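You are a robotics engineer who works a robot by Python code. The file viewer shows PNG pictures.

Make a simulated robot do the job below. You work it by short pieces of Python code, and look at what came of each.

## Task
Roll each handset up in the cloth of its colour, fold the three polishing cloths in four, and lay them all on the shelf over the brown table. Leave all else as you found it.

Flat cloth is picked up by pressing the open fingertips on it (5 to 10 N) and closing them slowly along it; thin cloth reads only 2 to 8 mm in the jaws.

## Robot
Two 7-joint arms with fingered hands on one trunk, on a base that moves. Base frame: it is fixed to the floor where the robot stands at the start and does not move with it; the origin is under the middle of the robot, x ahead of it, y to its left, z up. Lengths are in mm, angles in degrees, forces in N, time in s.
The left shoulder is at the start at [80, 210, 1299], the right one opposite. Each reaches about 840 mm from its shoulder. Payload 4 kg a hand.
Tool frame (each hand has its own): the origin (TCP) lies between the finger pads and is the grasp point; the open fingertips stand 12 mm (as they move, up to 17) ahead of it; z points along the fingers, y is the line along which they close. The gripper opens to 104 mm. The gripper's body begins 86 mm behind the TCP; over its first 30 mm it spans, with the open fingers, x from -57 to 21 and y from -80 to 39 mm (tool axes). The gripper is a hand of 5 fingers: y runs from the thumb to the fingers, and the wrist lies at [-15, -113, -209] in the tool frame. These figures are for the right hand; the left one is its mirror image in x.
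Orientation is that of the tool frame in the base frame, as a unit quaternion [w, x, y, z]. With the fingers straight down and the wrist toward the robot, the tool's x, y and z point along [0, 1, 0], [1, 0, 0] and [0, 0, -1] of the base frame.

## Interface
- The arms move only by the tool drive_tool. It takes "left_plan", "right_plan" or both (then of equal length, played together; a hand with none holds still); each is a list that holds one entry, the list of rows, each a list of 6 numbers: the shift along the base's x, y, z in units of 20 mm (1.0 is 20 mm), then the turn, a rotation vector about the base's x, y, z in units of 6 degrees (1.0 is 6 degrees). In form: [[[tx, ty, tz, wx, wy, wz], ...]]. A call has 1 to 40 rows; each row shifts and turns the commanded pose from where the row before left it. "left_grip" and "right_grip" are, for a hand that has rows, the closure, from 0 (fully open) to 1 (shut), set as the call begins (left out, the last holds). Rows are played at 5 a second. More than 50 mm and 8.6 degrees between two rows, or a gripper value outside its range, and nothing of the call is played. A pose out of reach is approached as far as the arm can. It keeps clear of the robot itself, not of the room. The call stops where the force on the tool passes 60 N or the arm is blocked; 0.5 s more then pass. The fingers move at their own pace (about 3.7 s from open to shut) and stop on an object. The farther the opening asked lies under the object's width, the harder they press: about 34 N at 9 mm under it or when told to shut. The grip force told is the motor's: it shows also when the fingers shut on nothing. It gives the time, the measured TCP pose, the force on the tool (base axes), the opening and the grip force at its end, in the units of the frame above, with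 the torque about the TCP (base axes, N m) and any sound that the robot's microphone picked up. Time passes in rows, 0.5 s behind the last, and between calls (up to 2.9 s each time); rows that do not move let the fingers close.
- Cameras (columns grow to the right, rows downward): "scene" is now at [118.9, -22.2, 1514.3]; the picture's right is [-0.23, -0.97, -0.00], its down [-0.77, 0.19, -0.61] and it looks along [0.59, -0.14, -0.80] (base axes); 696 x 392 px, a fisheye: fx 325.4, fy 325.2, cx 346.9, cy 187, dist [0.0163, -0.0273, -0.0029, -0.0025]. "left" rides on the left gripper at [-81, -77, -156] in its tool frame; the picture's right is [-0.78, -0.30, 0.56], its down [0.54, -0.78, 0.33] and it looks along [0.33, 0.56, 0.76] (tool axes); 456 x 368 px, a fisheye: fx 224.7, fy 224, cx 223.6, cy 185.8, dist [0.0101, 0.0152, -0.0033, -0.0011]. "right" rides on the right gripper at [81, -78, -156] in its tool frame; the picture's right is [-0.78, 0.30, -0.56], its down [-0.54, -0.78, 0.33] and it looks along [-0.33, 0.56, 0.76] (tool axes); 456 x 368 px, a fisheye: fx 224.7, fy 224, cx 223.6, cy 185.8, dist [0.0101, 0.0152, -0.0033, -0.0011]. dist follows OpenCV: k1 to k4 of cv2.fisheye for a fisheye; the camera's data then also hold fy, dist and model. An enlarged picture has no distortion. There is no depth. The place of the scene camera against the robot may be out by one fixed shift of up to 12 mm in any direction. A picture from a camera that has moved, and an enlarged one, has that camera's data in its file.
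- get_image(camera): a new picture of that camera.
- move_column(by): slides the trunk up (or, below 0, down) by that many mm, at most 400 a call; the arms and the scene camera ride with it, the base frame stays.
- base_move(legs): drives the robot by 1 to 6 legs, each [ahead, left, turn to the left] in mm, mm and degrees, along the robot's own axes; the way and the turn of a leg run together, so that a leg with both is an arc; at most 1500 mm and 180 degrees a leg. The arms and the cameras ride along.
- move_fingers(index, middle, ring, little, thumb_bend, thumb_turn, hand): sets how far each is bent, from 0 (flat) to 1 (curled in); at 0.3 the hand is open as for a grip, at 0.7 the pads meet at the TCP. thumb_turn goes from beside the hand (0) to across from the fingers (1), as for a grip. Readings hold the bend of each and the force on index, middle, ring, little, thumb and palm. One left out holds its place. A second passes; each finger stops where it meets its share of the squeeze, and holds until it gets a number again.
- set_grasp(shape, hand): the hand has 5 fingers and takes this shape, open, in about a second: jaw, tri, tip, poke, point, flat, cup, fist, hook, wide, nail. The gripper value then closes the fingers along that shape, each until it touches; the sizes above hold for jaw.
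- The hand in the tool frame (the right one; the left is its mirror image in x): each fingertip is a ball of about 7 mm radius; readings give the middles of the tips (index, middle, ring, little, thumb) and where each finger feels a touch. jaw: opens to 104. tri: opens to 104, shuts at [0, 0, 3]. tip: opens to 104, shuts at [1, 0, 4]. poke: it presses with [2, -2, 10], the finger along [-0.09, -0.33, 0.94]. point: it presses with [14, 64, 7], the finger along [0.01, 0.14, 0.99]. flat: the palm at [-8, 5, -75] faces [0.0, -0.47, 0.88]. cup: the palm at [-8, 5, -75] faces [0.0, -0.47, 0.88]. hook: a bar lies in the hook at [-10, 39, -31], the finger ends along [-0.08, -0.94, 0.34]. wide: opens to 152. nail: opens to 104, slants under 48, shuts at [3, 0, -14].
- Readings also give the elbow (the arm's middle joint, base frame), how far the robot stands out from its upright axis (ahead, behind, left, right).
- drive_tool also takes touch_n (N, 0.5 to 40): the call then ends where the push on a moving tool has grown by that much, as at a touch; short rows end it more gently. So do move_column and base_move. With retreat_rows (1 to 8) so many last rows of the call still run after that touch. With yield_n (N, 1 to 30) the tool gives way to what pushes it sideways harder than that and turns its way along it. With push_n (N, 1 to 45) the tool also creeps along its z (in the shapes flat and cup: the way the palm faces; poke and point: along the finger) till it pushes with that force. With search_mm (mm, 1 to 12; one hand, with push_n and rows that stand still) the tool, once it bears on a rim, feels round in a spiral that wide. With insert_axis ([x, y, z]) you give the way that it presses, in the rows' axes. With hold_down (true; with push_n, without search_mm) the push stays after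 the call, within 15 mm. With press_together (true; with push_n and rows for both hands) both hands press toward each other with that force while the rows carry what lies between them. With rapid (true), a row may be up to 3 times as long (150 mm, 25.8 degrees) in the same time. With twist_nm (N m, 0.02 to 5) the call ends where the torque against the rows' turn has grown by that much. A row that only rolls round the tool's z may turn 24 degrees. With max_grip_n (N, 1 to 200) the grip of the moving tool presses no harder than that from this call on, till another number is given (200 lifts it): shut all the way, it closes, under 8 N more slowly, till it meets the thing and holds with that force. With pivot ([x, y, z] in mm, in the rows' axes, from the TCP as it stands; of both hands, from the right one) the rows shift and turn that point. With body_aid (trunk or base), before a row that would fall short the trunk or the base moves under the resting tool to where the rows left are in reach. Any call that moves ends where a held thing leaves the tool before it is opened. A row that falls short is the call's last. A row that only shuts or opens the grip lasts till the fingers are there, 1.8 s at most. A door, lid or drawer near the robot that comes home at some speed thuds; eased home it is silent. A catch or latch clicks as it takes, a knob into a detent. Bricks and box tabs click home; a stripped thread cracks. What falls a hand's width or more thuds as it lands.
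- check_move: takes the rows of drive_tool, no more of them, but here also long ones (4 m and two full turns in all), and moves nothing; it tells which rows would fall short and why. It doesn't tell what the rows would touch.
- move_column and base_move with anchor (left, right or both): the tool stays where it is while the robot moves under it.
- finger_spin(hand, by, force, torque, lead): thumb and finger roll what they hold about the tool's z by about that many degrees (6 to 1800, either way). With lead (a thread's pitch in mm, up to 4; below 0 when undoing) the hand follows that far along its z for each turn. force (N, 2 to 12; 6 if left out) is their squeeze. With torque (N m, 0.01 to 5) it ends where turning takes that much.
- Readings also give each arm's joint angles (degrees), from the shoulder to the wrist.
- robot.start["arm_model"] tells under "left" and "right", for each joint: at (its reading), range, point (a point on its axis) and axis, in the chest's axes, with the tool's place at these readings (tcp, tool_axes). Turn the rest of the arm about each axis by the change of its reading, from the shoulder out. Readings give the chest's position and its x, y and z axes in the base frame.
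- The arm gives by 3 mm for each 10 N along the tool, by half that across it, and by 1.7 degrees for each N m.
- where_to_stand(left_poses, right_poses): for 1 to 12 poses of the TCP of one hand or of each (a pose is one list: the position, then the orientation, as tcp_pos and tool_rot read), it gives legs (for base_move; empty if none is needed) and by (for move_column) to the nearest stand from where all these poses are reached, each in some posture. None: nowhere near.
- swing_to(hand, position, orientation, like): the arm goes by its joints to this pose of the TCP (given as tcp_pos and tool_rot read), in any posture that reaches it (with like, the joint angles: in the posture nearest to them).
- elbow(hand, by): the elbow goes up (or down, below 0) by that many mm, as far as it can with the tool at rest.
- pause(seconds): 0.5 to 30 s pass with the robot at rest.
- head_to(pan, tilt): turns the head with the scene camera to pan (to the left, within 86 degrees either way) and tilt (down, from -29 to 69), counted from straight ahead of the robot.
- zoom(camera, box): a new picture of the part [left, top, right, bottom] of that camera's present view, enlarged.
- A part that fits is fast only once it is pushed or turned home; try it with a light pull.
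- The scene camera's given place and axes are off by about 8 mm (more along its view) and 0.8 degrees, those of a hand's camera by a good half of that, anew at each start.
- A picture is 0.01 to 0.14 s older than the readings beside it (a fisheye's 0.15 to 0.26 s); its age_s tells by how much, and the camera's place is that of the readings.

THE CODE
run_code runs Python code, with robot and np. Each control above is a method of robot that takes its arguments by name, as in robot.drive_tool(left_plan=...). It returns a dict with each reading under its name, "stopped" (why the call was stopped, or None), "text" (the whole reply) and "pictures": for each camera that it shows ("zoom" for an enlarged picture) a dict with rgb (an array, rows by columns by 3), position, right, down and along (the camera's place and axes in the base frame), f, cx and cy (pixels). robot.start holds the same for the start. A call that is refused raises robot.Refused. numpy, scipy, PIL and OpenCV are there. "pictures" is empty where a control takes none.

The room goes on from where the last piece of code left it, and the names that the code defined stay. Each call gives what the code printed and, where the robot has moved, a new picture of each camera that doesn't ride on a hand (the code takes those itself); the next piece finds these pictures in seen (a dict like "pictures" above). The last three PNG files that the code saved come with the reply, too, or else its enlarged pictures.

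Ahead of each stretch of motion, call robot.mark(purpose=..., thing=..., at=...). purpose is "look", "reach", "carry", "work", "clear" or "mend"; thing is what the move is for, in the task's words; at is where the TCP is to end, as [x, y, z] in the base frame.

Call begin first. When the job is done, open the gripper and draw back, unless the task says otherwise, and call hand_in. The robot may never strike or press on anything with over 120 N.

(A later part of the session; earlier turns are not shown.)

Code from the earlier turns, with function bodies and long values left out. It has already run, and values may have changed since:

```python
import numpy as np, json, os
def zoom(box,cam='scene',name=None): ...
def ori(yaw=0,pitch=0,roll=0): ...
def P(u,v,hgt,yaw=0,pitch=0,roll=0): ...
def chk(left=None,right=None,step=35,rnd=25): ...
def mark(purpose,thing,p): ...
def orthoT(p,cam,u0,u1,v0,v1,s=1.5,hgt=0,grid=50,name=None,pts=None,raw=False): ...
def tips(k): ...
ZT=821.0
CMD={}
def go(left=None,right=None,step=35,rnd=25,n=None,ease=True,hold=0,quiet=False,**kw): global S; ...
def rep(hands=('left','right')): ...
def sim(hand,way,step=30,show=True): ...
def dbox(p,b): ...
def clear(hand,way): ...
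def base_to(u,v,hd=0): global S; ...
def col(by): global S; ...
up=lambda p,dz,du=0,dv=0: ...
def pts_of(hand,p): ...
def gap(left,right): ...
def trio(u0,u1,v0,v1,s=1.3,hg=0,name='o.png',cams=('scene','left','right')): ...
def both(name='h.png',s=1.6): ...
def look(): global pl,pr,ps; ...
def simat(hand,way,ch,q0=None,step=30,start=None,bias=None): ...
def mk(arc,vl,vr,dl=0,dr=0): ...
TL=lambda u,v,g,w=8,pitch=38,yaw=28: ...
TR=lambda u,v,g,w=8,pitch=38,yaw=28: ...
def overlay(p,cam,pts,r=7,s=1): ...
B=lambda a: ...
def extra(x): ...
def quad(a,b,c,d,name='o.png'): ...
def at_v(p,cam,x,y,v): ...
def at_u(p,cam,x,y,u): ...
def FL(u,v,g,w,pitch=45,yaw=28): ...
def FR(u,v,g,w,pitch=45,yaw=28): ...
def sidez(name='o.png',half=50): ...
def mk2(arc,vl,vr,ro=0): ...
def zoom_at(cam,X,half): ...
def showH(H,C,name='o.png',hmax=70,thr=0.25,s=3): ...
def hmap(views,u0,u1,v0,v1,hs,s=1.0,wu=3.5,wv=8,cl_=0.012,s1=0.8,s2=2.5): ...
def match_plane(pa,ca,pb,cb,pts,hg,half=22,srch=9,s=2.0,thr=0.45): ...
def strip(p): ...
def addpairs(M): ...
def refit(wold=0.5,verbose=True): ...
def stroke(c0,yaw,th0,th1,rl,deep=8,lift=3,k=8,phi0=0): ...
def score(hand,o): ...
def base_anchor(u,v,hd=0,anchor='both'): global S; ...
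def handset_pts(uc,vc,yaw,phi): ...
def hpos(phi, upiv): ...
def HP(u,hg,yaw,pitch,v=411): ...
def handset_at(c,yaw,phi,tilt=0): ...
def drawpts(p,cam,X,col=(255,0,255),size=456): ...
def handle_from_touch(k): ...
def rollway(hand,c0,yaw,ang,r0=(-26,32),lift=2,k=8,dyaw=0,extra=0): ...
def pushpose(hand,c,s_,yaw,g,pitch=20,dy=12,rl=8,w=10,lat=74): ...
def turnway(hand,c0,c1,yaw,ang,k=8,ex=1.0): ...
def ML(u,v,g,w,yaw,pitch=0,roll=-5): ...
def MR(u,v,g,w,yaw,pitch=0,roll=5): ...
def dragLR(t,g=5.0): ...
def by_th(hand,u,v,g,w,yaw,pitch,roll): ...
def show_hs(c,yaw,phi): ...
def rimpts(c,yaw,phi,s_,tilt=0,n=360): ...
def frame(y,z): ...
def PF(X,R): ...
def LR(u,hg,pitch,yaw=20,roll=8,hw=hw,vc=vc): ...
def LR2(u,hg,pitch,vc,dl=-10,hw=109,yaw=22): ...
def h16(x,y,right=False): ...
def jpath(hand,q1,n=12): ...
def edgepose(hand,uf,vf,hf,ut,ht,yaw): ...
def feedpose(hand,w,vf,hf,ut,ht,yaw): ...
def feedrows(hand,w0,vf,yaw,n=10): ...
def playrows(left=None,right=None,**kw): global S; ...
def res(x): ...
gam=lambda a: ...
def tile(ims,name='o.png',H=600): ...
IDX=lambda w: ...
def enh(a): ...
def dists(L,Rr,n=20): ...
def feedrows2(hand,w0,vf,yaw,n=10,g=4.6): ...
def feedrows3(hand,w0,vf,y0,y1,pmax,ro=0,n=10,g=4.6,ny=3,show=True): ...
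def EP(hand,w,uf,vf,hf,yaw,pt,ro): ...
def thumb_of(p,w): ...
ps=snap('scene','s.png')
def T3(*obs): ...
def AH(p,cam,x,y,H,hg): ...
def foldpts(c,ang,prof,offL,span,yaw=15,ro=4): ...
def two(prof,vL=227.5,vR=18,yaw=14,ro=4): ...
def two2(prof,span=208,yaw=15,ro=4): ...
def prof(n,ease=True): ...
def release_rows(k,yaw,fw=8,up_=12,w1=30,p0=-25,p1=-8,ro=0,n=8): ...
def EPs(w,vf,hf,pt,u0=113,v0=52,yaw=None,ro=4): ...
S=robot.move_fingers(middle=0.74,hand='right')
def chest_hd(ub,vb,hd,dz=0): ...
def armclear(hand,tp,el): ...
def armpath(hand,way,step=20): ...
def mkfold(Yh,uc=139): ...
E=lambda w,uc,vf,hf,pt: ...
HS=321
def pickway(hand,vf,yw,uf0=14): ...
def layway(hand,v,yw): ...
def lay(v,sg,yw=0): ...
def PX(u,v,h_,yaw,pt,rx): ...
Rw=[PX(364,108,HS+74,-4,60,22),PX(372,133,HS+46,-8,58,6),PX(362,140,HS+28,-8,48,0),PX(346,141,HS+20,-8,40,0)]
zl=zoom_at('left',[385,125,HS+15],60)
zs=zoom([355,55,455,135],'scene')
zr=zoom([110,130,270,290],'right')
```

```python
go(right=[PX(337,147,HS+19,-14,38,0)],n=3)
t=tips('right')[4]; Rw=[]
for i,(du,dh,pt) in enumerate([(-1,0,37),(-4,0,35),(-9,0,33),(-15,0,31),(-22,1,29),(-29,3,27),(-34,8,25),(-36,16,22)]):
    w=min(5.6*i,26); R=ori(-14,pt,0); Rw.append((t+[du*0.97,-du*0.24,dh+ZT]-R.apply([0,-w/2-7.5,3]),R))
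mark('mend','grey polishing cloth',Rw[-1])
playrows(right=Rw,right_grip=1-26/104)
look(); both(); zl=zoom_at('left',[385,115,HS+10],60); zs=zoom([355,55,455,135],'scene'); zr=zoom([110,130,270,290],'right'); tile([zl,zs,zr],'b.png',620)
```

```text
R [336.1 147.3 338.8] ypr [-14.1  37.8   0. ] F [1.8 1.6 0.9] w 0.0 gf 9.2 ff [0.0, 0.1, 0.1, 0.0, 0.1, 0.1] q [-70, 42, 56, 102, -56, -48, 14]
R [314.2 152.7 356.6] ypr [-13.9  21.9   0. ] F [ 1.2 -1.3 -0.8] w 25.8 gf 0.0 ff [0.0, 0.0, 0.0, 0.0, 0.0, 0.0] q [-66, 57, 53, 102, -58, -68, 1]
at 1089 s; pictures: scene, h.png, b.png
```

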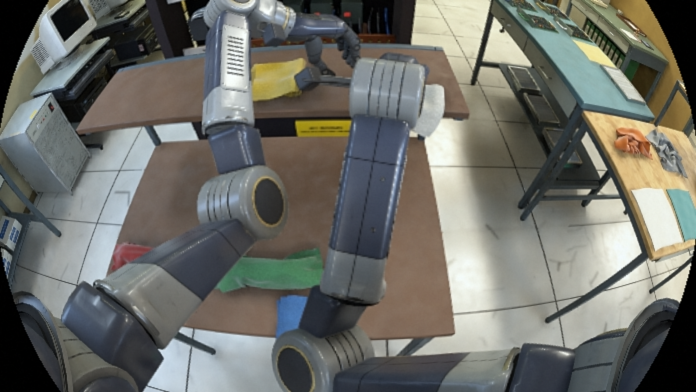

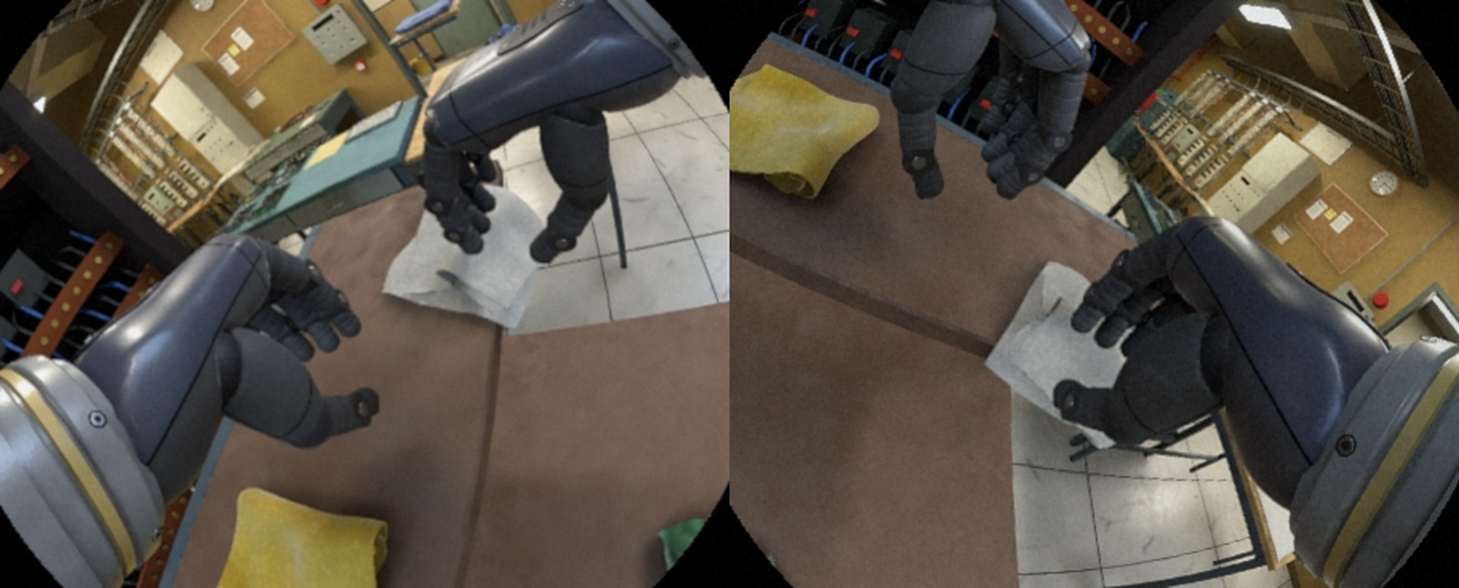

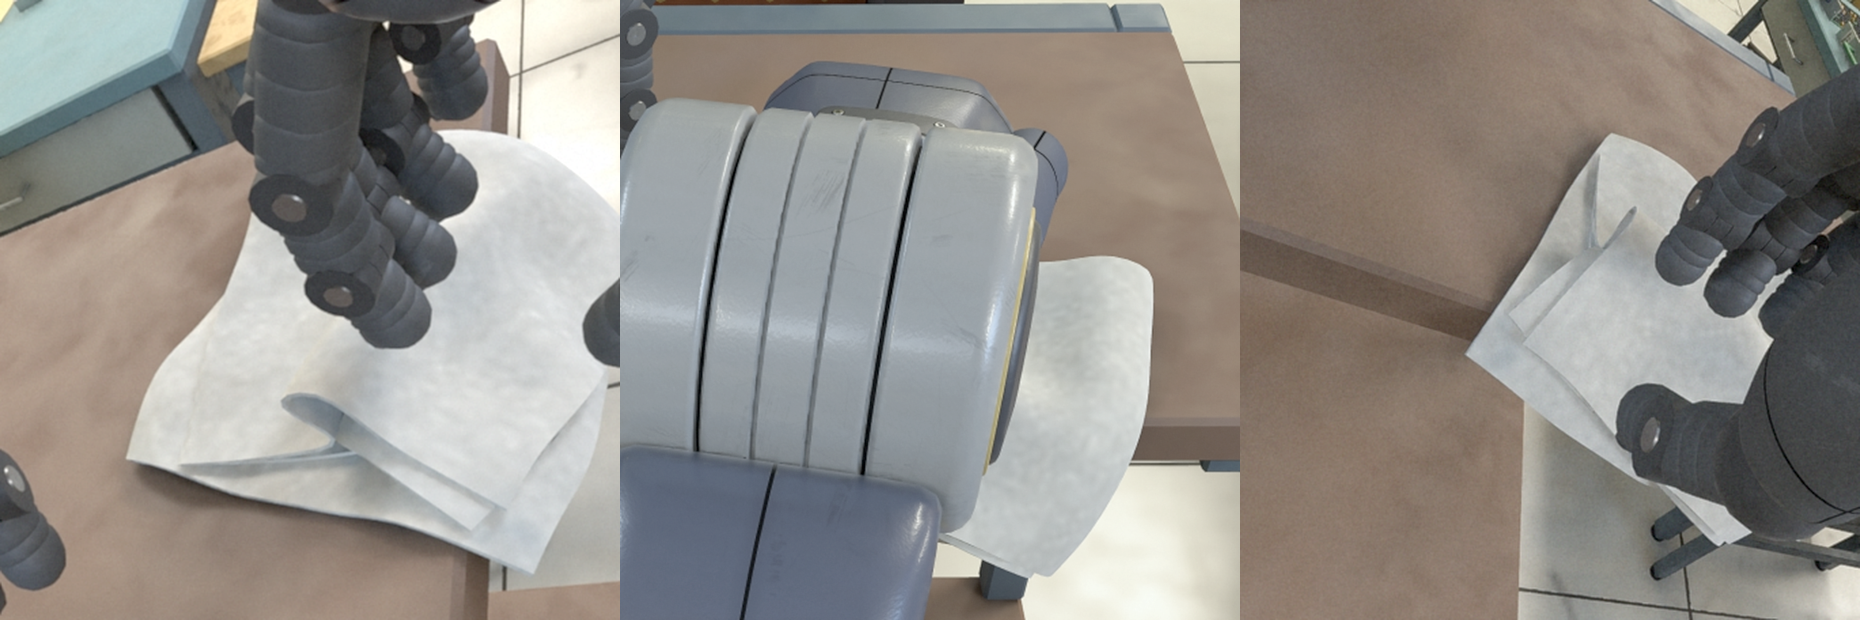

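```python
import inspect
look(); both()
import PIL.Image as I
I.fromarray(ps['rgb']).resize((1392,784),I.LANCZOS).save('s.png')
rep()
```

```text
L [393.6 236.3 372.5] ypr [-62.   18.2  -3.1] F [ 0.3 -1.3 -0.9] w 30.0 gf 0.1 ff [0.0, 0.1, 0.0, 0.0, 0.0, 0.0] q [-16, 70, 26, 55, 24, -94, -53]
R [314.2 152.7 356.6] ypr [-13.9  21.9   0. ] F [ 1.2 -1.3 -0.8] w 25.8 gf 0.0 ff [0.0, 0.0, 0.0, 0.0, 0.0, 0.0] q [-66, 57, 53, 102, -58, -68, 1]
at 1089 s; pictures: h.png, s.png
```

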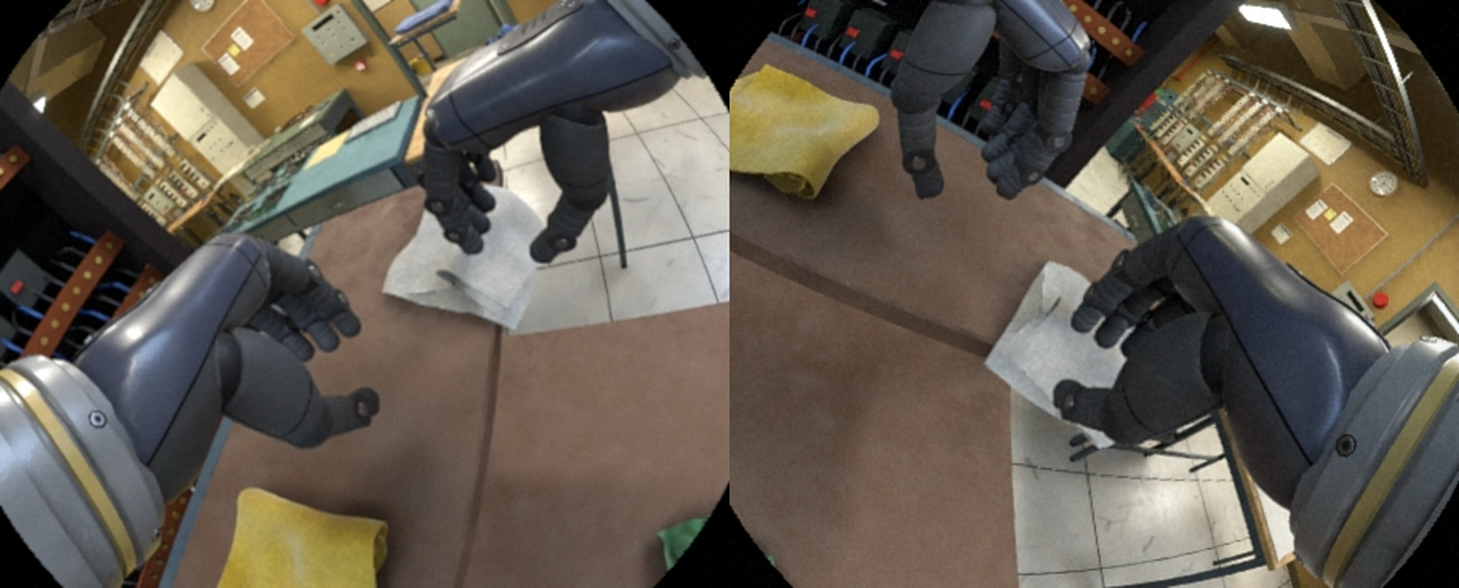

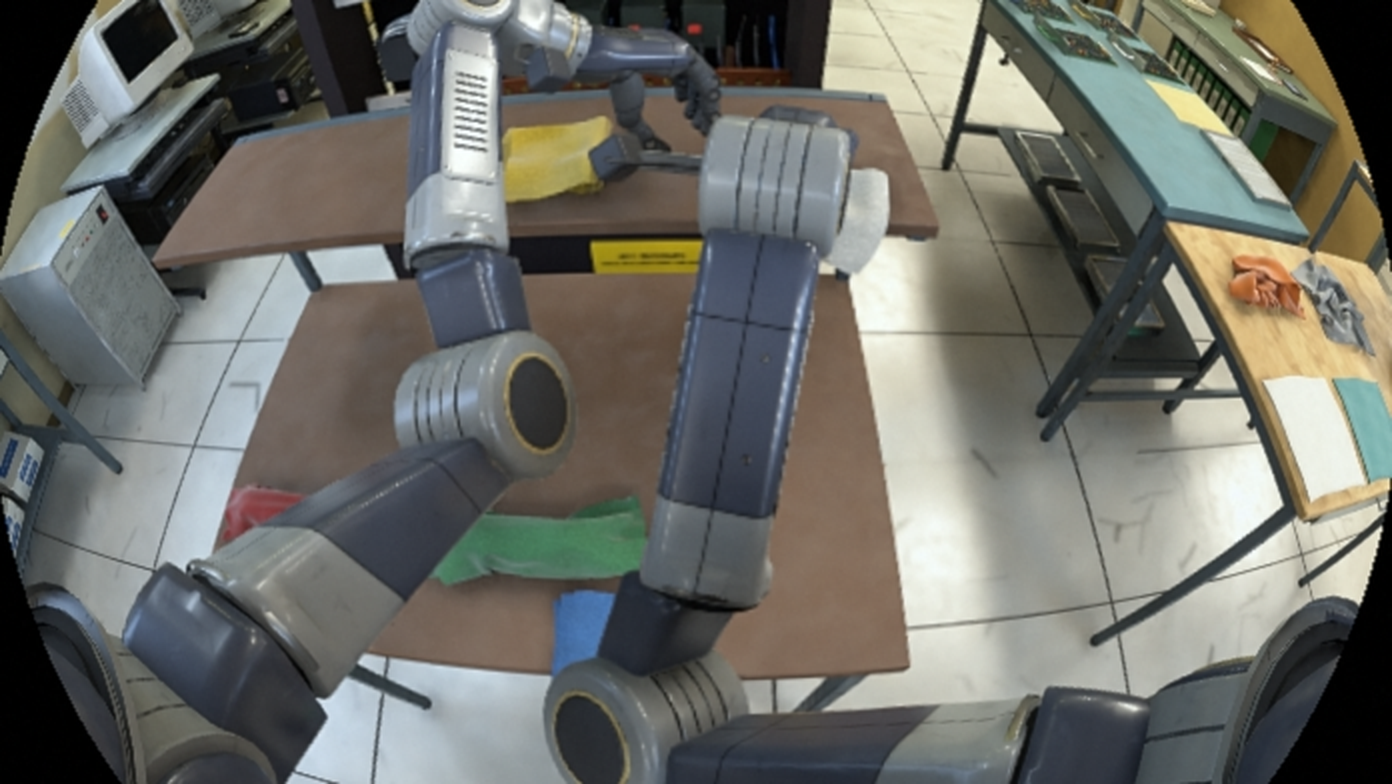

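```python
zl=zoom_at('left',[370,120,HS],55); zr=zoom_at('right',[370,120,HS],60)
tile([zl,zr],'o.png',700)
a=orthoT(zl,'left',260,480,0,220,3,HS+3,20); b=orthoT(zr,'right',260,480,0,220,3,HS+3,20); c=orthoT(ps,'scene',260,480,0,220,3,HS+3,20)
tile([a,b,c],'o2.png',600)
print(tips('right'), tips('left'))
```

```text
[[335.2 154.4 360.5]
 [331.2 137.2 361.2]
 [325.4 121.8 363.9]
 [319.5 108.  375.9]
 [296.6 157.2 346.4]] [[398.  213.8 377. ]
 [412.8 221.8 375.2]
 [428.4 230.2 378.6]
 [440.  239.  389.8]
 [383.8 254.2 362.5]]
at 1089 s; pictures: o.png, o2.png
```

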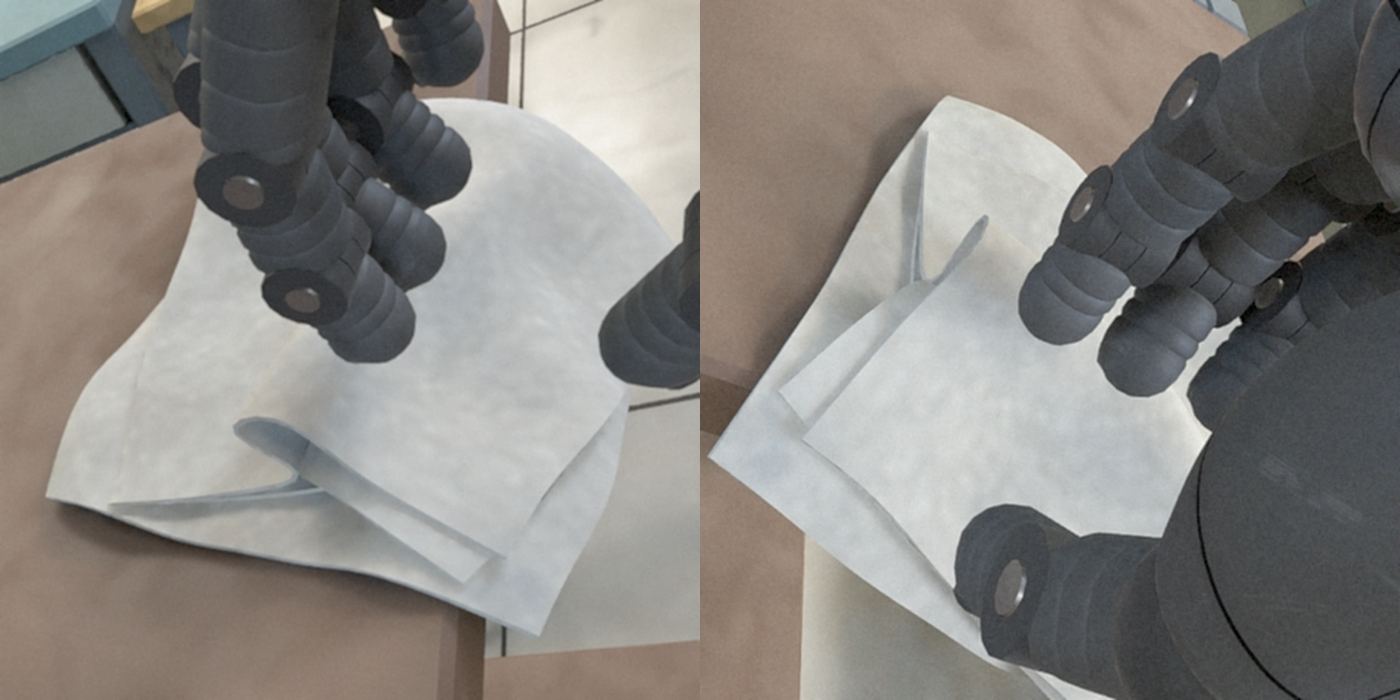

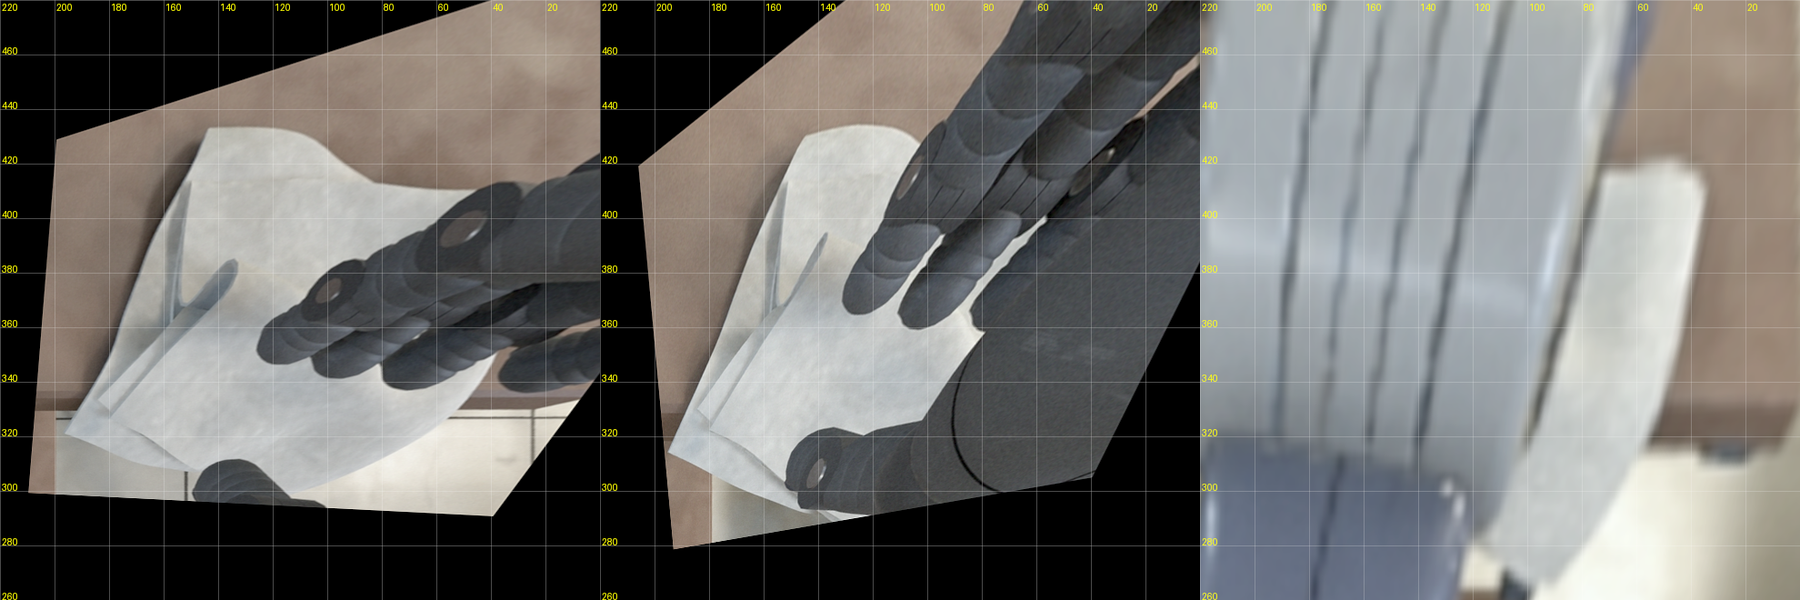

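```python
print(T3((zl,'left',48,497,700),(zr,'right',948-700,97,700)))   # lower far-left
print(T3((zl,'left',110,505,700),(zr,'right',926-700,132,700)))   # upper far-left
print(T3((zl,'left',236,427,700),(zr,'right',987-700,217,700)))   # pleat top
print(T3((zl,'left',298,480,700),(zr,'right',925-700,279,700)))   # pleat inner
print(T3((zl,'left',502,558,700),(zr,'right',804-700,441,700)))   # top corner
print(T3((zl,'left',463,582,700),(zr,'right',779-700,392,700)))   # 3rd corner
print(T3((zl,'left',541,635,700),(zr,'right',708-700,457,700)))   # lower corner
for yw in (-20,-10):
    a=P(374,146,HS+40,yw,6,0); b=P(376,146,HS+14,yw,0,0); c=P(440,140,HS+14,yw+20,0,0)
    sim('right',[a,b,c]); 
    L=[P(390,330,HS+75,-55,18,-3)]
    gap(L,[a,b,c]); clear('right',[a,b,c])
sim('left',L)
chk(right=[a,b,c])
```

```text
(array([434.3, 142. , 321.2]), array([0.3, 0.3]))
(array([412. , 152. , 324.9]), array([0.4, 0.4]))
(array([374.4, 150.2, 339.1]), array([0.2, 0.2]))
(array([366.6, 155.3, 325.4]), array([0.1, 0.1]))
(array([330.2, 173.6, 314.5]), array([0.5, 0.5]))
(array([335.4, 180.5, 318.1]), array([0.6, 0.6]))
(array([324.4, 188.5, 311. ]), array([0.7, 0.7]))
end [-34.  81.  58.  53. -55. -73. -12.   0.] min [-65.  57.  52.  53. -67. -78. -12.   0.] max [-34.  81.  58. 101. -55. -68.   7.   0.] elbow [ 56.1 201.2 437. ]
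hand gap min 20 at 5 end 74
right clear (shelf, table): {'wrist': (168, 454), 'cam': (146, 449), 'neck': (126, 434), 'back': (63, 384), 'fing': (27, 348)}
end [-32.  81.  58.  53. -48. -75. -24.   0.] min [-65.  57.  53.  53. -59. -79. -24.   0.] max [-32.  81.  58. 101. -48. -68.   1.   0.] elbow [ 63.4 191.4 437. ]
hand gap min 27 at 4 end 91
right clear (shelf, table): {'wrist': (168, 454), 'cam': (146, 449), 'neck': (126, 434), 'back': (63, 384), 'fing': (27, 348)}
end [  -9.   71.   28.   61.   23. -101.  -52.    0.] min [ -16.   70.   26.   53.   23. -101.  -54.    0.] max [ -9.  71.  28.  61.  23. -93. -52.   0.] elbow [ 93.7 390.9 375.8]
every row is in reach
right fingertips at the last pose, as now bent (base frame): [[629.0, -358.0, 1150.0], [612.0, -360.0, 1150.0], [596.0, -362.0, 1154.0], [582.0, -365.0, 1166.0], [618.0, -318.0, 1152.0]]
at 1089 s; pictures: scene
```

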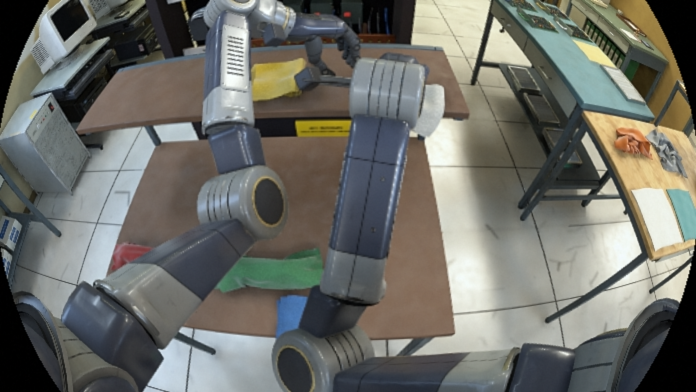

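```python
a=P(372,144,HS+38,-18,4,0); b=P(374.4,143.4,HS+21,-18,0,0)
L=[P(392,300,HS+70,-58,18,-3)]
gap(L,[P(335,150,HS+46,-16,14,0),a,b])
mark('mend','grey polishing cloth',b)
go(left=L,right=[P(335,150,HS+46,-16,14,0),a,b],step=18,right_grip=1-40/104)
go(right=[P(374.4,143.4,HS+11,-18,0,0)],n=6,ease=False,touch_n=5)
print(tips('right'))
look(); zl=zoom_at('left',[380,120,HS],50); zr=zoom_at('right',[380,130,HS],60)
tile([zl,zr],'o.png',700)
```

```text
hand gap min 26 at 8 end 49
L [391.2 300.1 392.4] ypr [-57.9  18.2  -3.2] F [ 0.4 -0.8 -1.6] w 30.0 gf 0.2 ff [0.0, 0.0, 0.0, 0.1, 0.0, 0.1] q [-11, 71, 27, 59, 24, -100, -52]
R [373.5 144.1 340.2] ypr [-17.9  -0.2  -0.4] F [ 1.3 -0.1  2.3] w 39.1 gf 0.1 ff [0.0, 0.0, 0.0, 0.1, 0.0, 0.1] q [-47, 76, 55, 71, -66, -80, 4]
STOPPED: stopped in row 6 (right hand): the force on the tool changed by as much as was asked; the commanded pose now lies on the row's line, as far along as the tool got
R [374.  143.8 335.5] ypr [-17.9  -0.2  -0.3] F [-0.6 -0.3  2.8] w 39.5 gf 0.0 ff [0.0, 0.0, 0.0, 0.0, 0.0, 0.0] q [-47, 75, 55, 71, -65, -80, 4]
["stopped in row 6 (right hand): the force on the tool changed by as much as was asked; the commanded pose now lies on the row's line, as far along as the tool got"]
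[[401.  141.3 331.7]
 [396.  126.  331.5]
 [391.  109.9 335.1]
 [388.5  94.7 348. ]
 [346.5 152.2 332.9]]
at 1094 s; pictures: scene, o.png
```

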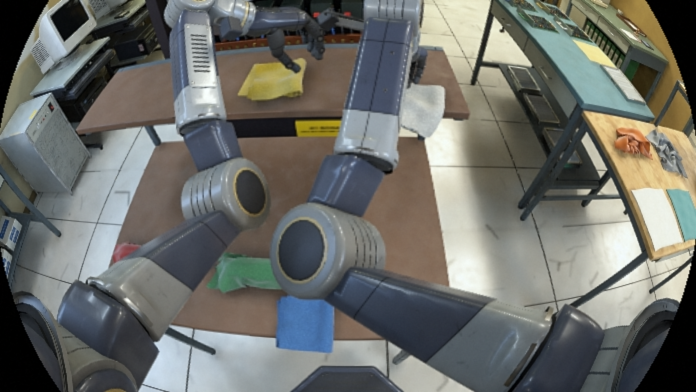

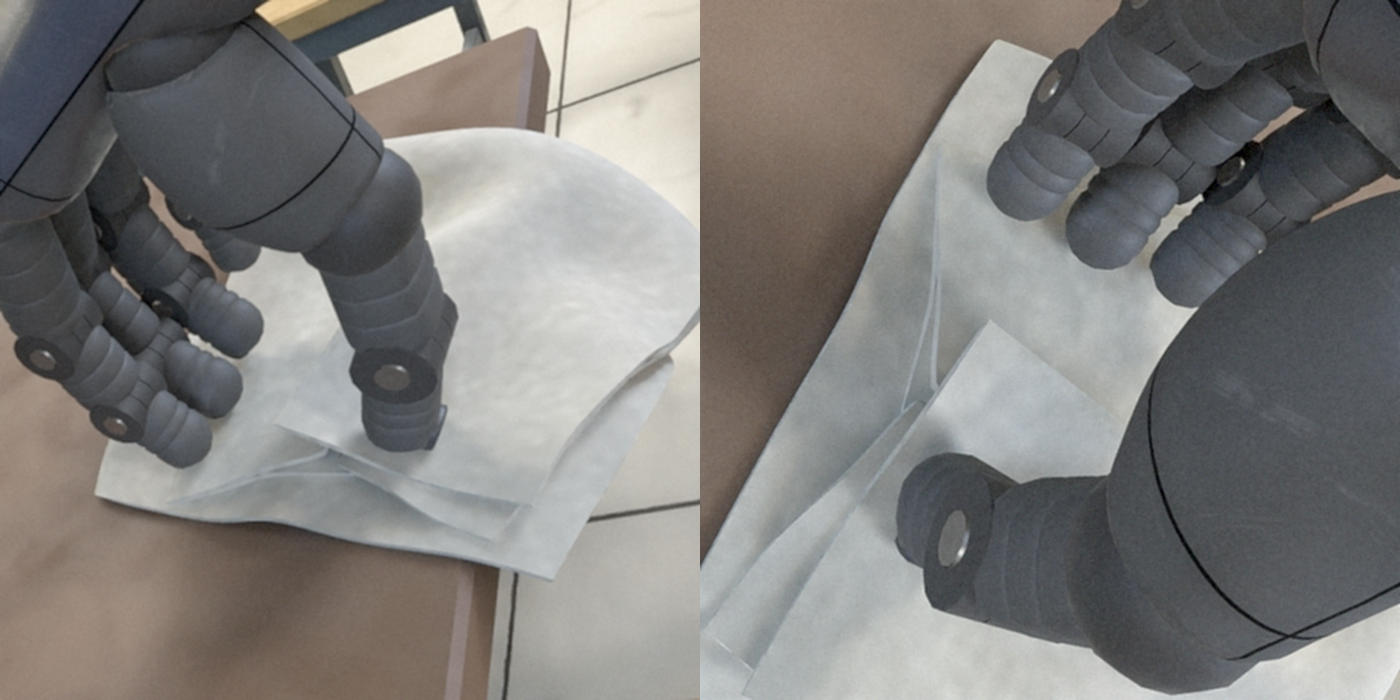

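```python
d=np.array([np.cos(np.radians(-18)),np.sin(np.radians(-18))])
rows=[]
for i in range(1,8):
    s_=min(2.8*i,14)
    rows.append(P(374.4+s_*d[0],143.4+s_*d[1],334.0,-18,1.5,0))
mark('mend','grey polishing cloth',rows[-1])
playrows(right=rows,right_grip=1-68/104)
print(tips('right'))
look(); zl=zoom_at('left',[380,120,HS],50); zr=zoom_at('right',[385,130,HS],65)
tile([zl,zr],'o.png',700)
```

```text
R [386.8 139.8 335.1] ypr [-18.2   1.1   0.1] F [-2.6  1.2  4. ] w 67.3 gf 0.2 ff [0.0, 0.0, 0.1, 0.1, 0.0, 0.0] q [-46, 75, 55, 69, -65, -77, 5]
[[427.1 133.3 332.5]
 [422.5 116.7 331.6]
 [418.3 100.3 335.6]
 [412.6  86.7 347.9]
 [346.7 153.  331.2]]
at 1095 s; pictures: scene, o.png
```

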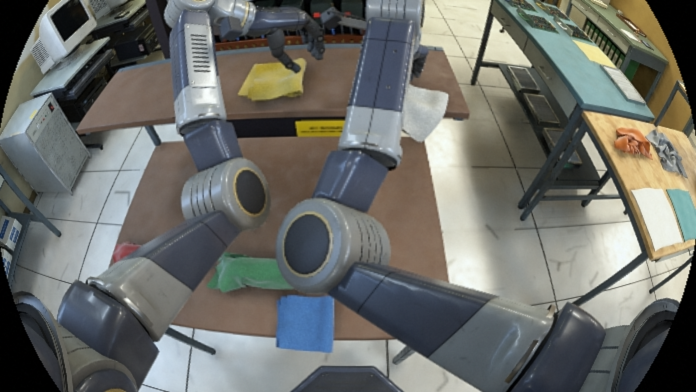

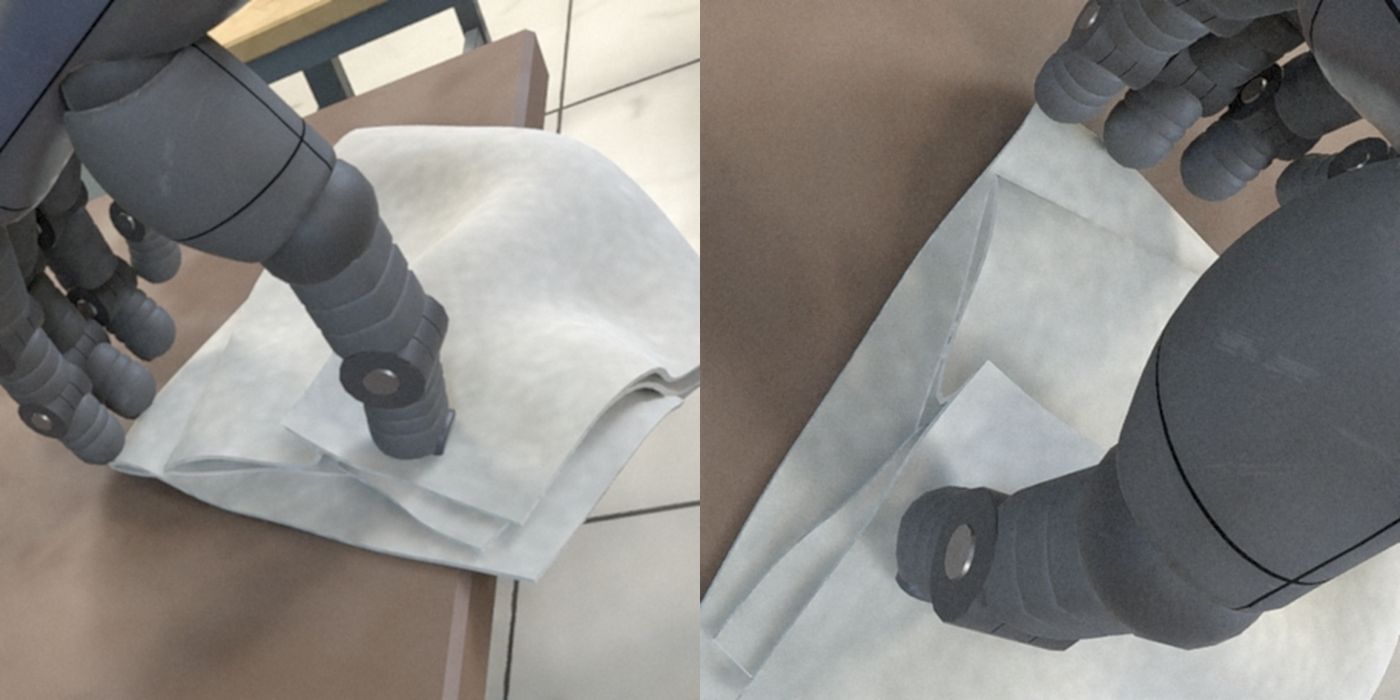

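```python
def TP(u,v,h_,w,yaw,pt,ro=0,hand='right'):
    R=ori(yaw,pt,ro); return (np.array([u,v,ZT+h_])-R.apply([0,-w/2-7.8,2.5]),R)
th=tips('right')[4]; print(th, S['right_fingertips'])
rows=[TP(347,153,330.4,w_,-18,pt_) for w_,pt_ in ((68,7),(62.4,11),(56.8,12),(51.2,12),(45.6,11),(42,8),(42,4),(42,1),(42,-1),(42,-1.5))]
mark('mend','grey polishing cloth',rows[-1])
playrows(right=rows,right_grip=1-42/104)
print(tips('right'))
look(); zl=zoom_at('left',[380,140,HS],35); zr=zoom_at('right',[385,130,HS],60)
tile([zl,zr],'o.png',700)
```

```text
[346.7 153.  331.2] [[6.4, 40.3, 3.4], [-10.8, 41.1, 4.3], [-27.7, 42.3, 0.3], [-42.4, 41.4, -12.0], [0.0, -42.3, 3.1]]
R [374.6 144.  334.7] ypr [-18.3  -1.   -0.1] F [0.4 0.  8.1] w 44.5 gf 0.1 ff [0.0, 0.1, 0.0, 0.0, 0.0, 0.1] q [-46, 75, 54, 70, -65, -80, 5]
[[403.  141.  329.6]
 [397.  124.7 331.2]
 [393.1 108.2 333.8]
 [391.   93.6 346.3]
 [343.7 154.6 332.1]]
at 1098 s; pictures: scene, o.png
```

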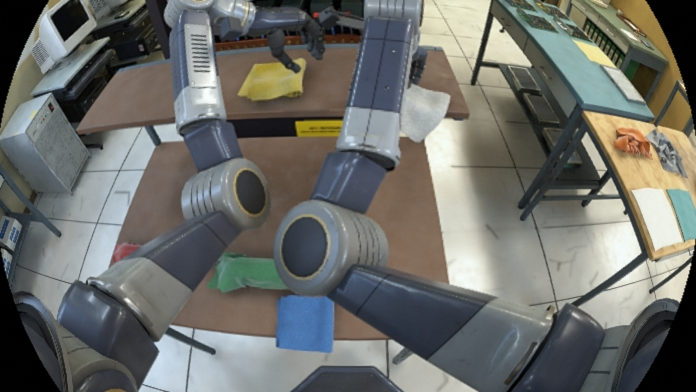

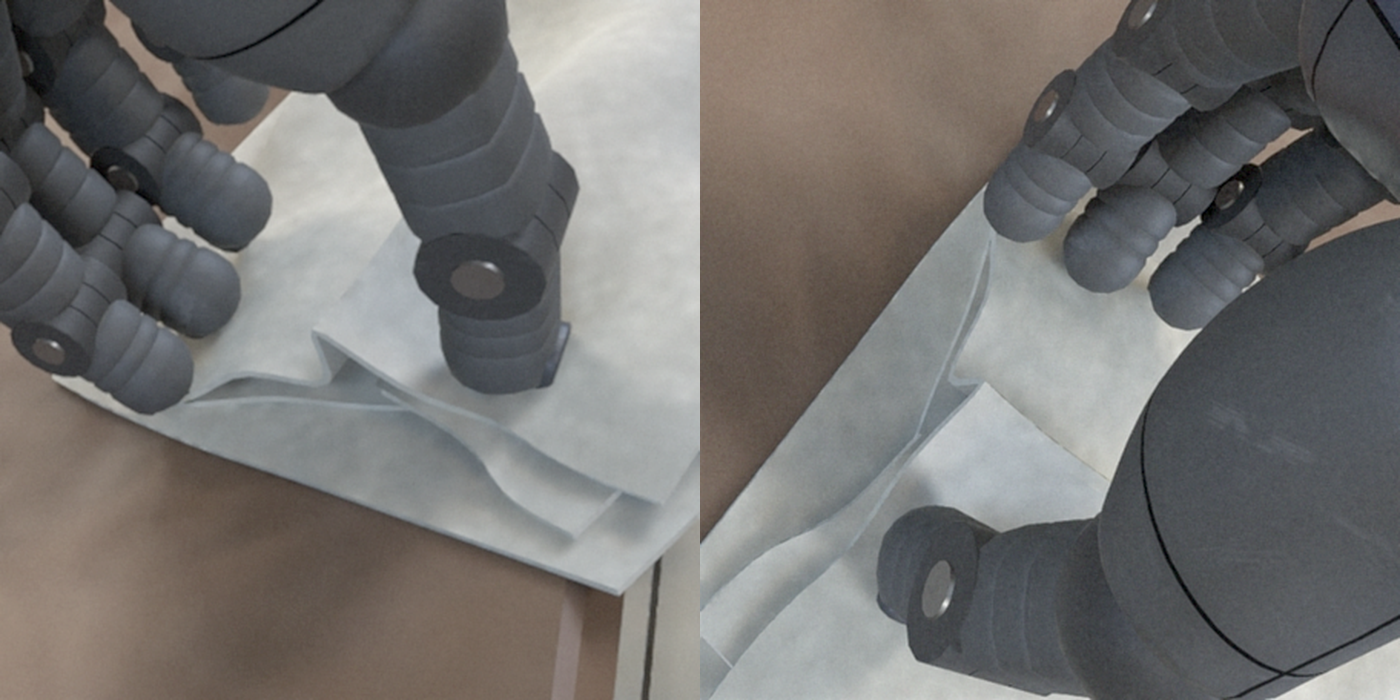

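```python
rows=[TP(345,154,330.9,w_,-18,-1) for w_ in (46,51,56.6,62,62,62)]
mark('mend','grey polishing cloth',rows[-1])
playrows(right=rows,right_grip=1-62/104)
print(tips('right'))
look(); zl=zoom_at('left',[380,140,HS],40); zr=zoom_at('right',[385,130,HS],65)
tile([zl,zr],'o.png',700)
```

```text
R [381.5 141.8 334.6] ypr [-18.4  -0.6   0. ] F [ 1.8 -0.   5.9] w 46.7 gf 2.2 ff [0.1, 0.0, 0.0, 0.0, 0.1, 0.1] q [-45, 75, 54, 69, -64, -80, 6]
[[410.7 138.9 330.3]
 [409.8 121.1 331.6]
 [398.8 106.5 334.5]
 [396.7  92.  346.3]
 [355.6 150.  332.6]]
at 1100 s; pictures: scene, o.png
```

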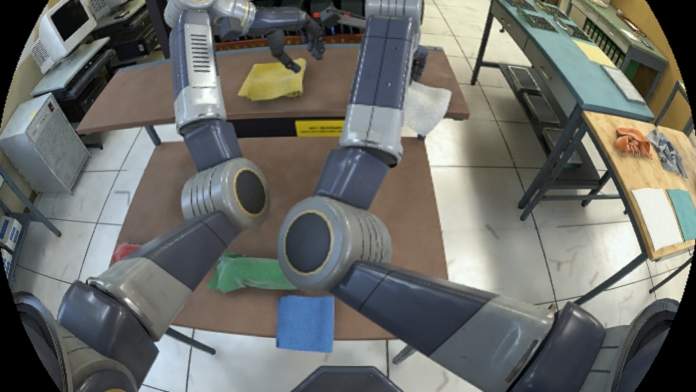

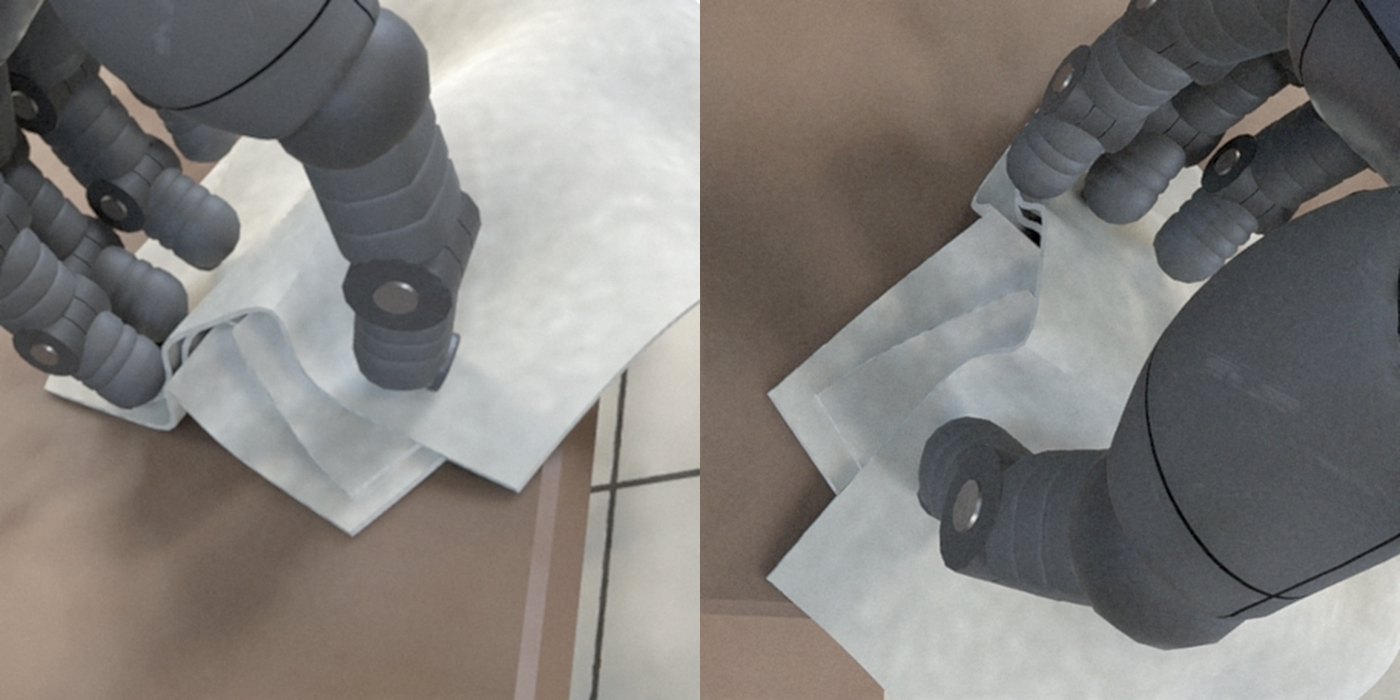

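```python
print(S['text'])
zl=zoom_at('left',[390,130,HS],24); zr=zoom_at('right',[395,145,HS],36); zs=zoom_at('scene',[380,90,HS],45)
tile([zl,zr],'o.png',750); tile([zs],'o2.png',600)
```

```text
t: 1100.3
left_tcp_pos: [783.5, -298.6, 1213.6]
left_tool_rot: [0.123, 0.848, -0.505, -0.103]
left_wrist_force: [0.1, -0.8, -1.8]
left_mean force: [0.1, -0.82, -1.82]
left_ft_torque: [-0.04, 0.32, 0.08]
left_grip_width: 30.0
left_finger_force: 0.1
left_shape: jaw
left_bend: [0.58, 0.59, 0.58, 0.59, 0.59, 1.0]
left_finger forces: [0.1, 0.0, 0.1, 0.0, 0.0, 0.0]
left_fingertips: [[-6.5, 22.3, 3.0], [10.4, 21.6, 3.7], [27.9, 22.6, -0.5], [41.6, 23.9, -12.6], [-0.1, -22.5, 3.1]]
left_joint angles: [-10.8, 70.6, 26.9, 59.2, 23.9, -99.9, -52.4]
left_elbow: [879.0, -3.0, 1197.9]
right_tcp_pos: [626.0, -280.6, 1155.6]
right_tool_rot: [-0.005, 0.982, -0.186, 0.001]
right_wrist_force: [-0.1, -1.8, 5.9]
right_mean force: [0.37, -0.84, 6.07]
right_ft_torque: [0.35, 0.0, 0.01]
right_grip_width: 46.7
right_finger_force: 2.2
right_shape: jaw
right_bend: [0.53, 0.5, 0.55, 0.54, 0.54, 1.0]
right_finger forces: [0.1, 0.0, 0.0, 0.0, 0.1, 0.1]
right_fingertips: [[6.4, 28.7, 4.0], [-10.8, 33.4, 2.7], [-28.1, 27.6, -0.2], [-42.5, 30.0, -12.0], [-0.4, -27.1, 2.3]]
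right_joint angles: [-45.1, 75.4, 54.0, 68.9, -64.4, -79.7, 5.7]
right_elbow: [739.0, 84.0, 1227.0]
right joints allow a turn about the tool's z of: [70.0, -110.0]
trunk travel left (down, up): [-689.0, 151.0]
robot x, y, heading: [751.2, 356.7, -93.2]
stands out: [720.0, 270.0, 290.0, 300.0]
chest position: [749.2, 351.0, 1313.9]
chest axes: [[-0.0539, -0.9985, -0.003], [0.9985, -0.0539, -0.0006], [0.0004, -0.003, 1.0]]
head pan, tilt: [-0.1, 53.0]
at 1100 s; pictures: o.png, o2.png
```

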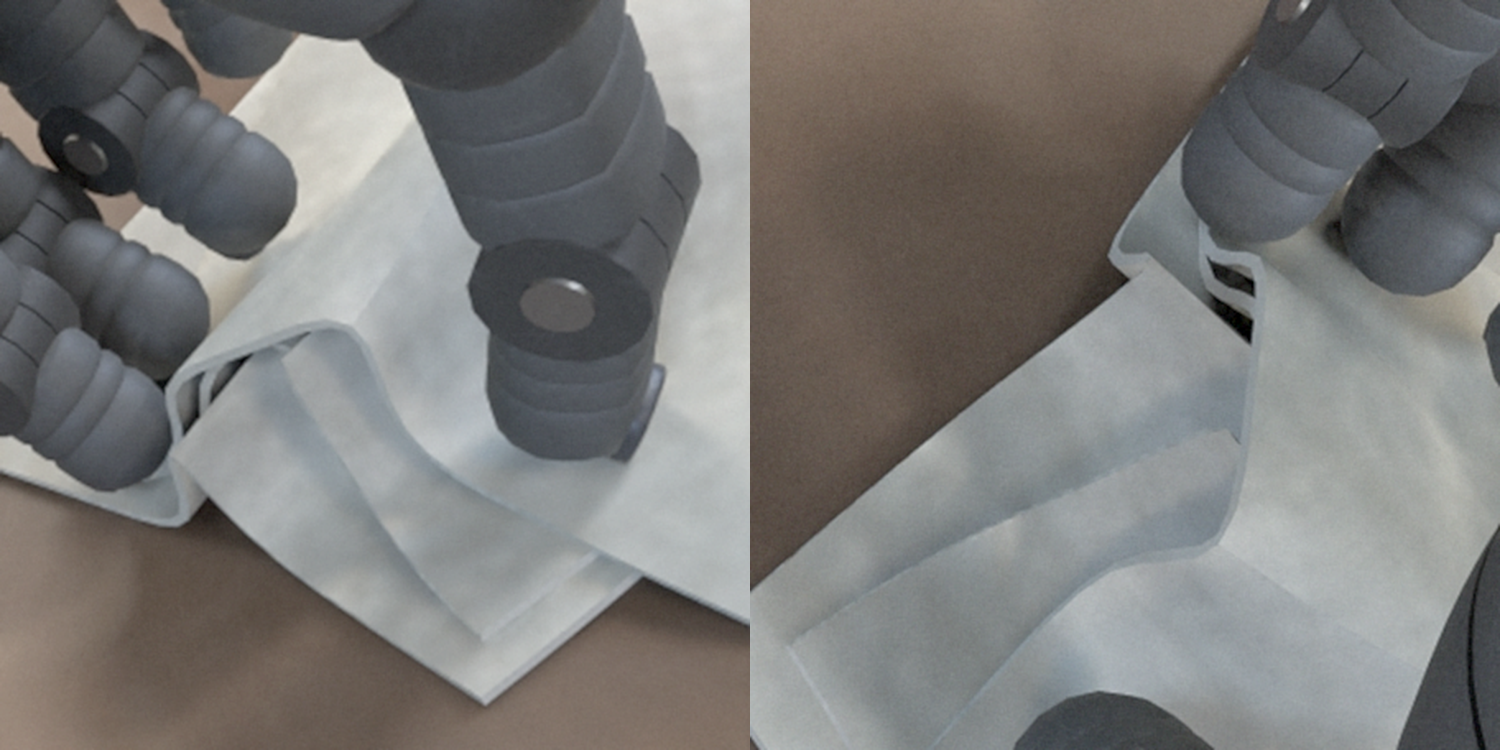

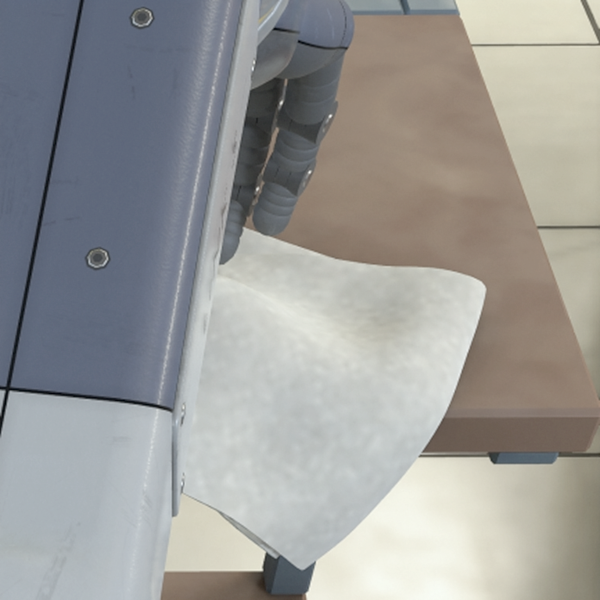

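```python
S=robot.pause(seconds=0.5); rep(['right']); print(tips('right'), S['right_bend'])
look(); zl=zoom_at('left',[380,140,HS],40); zr=zoom_at('right',[385,130,HS],65)
tile([zl,zr],'o.png',700)
```

```text
R [381.6 141.7 334.9] ypr [-18.4  -0.7  -0. ] F [ 2.  -0.2  6.1] w 42.9 gf 0.8 ff [0.1, 0.0, 0.0, 0.1, 0.1, 0.0] q [-45, 76, 54, 69, -64, -80, 6]
[[409.9 138.4 330.2]
 [408.  121.3 329.8]
 [395.8 107.4 334.2]
 [393.5  92.9 346.8]
 [356.5 150.5 333.2]] [0.54, 0.51, 0.57, 0.57, 0.55, 1.0]
at 1101 s; pictures: scene, o.png
```

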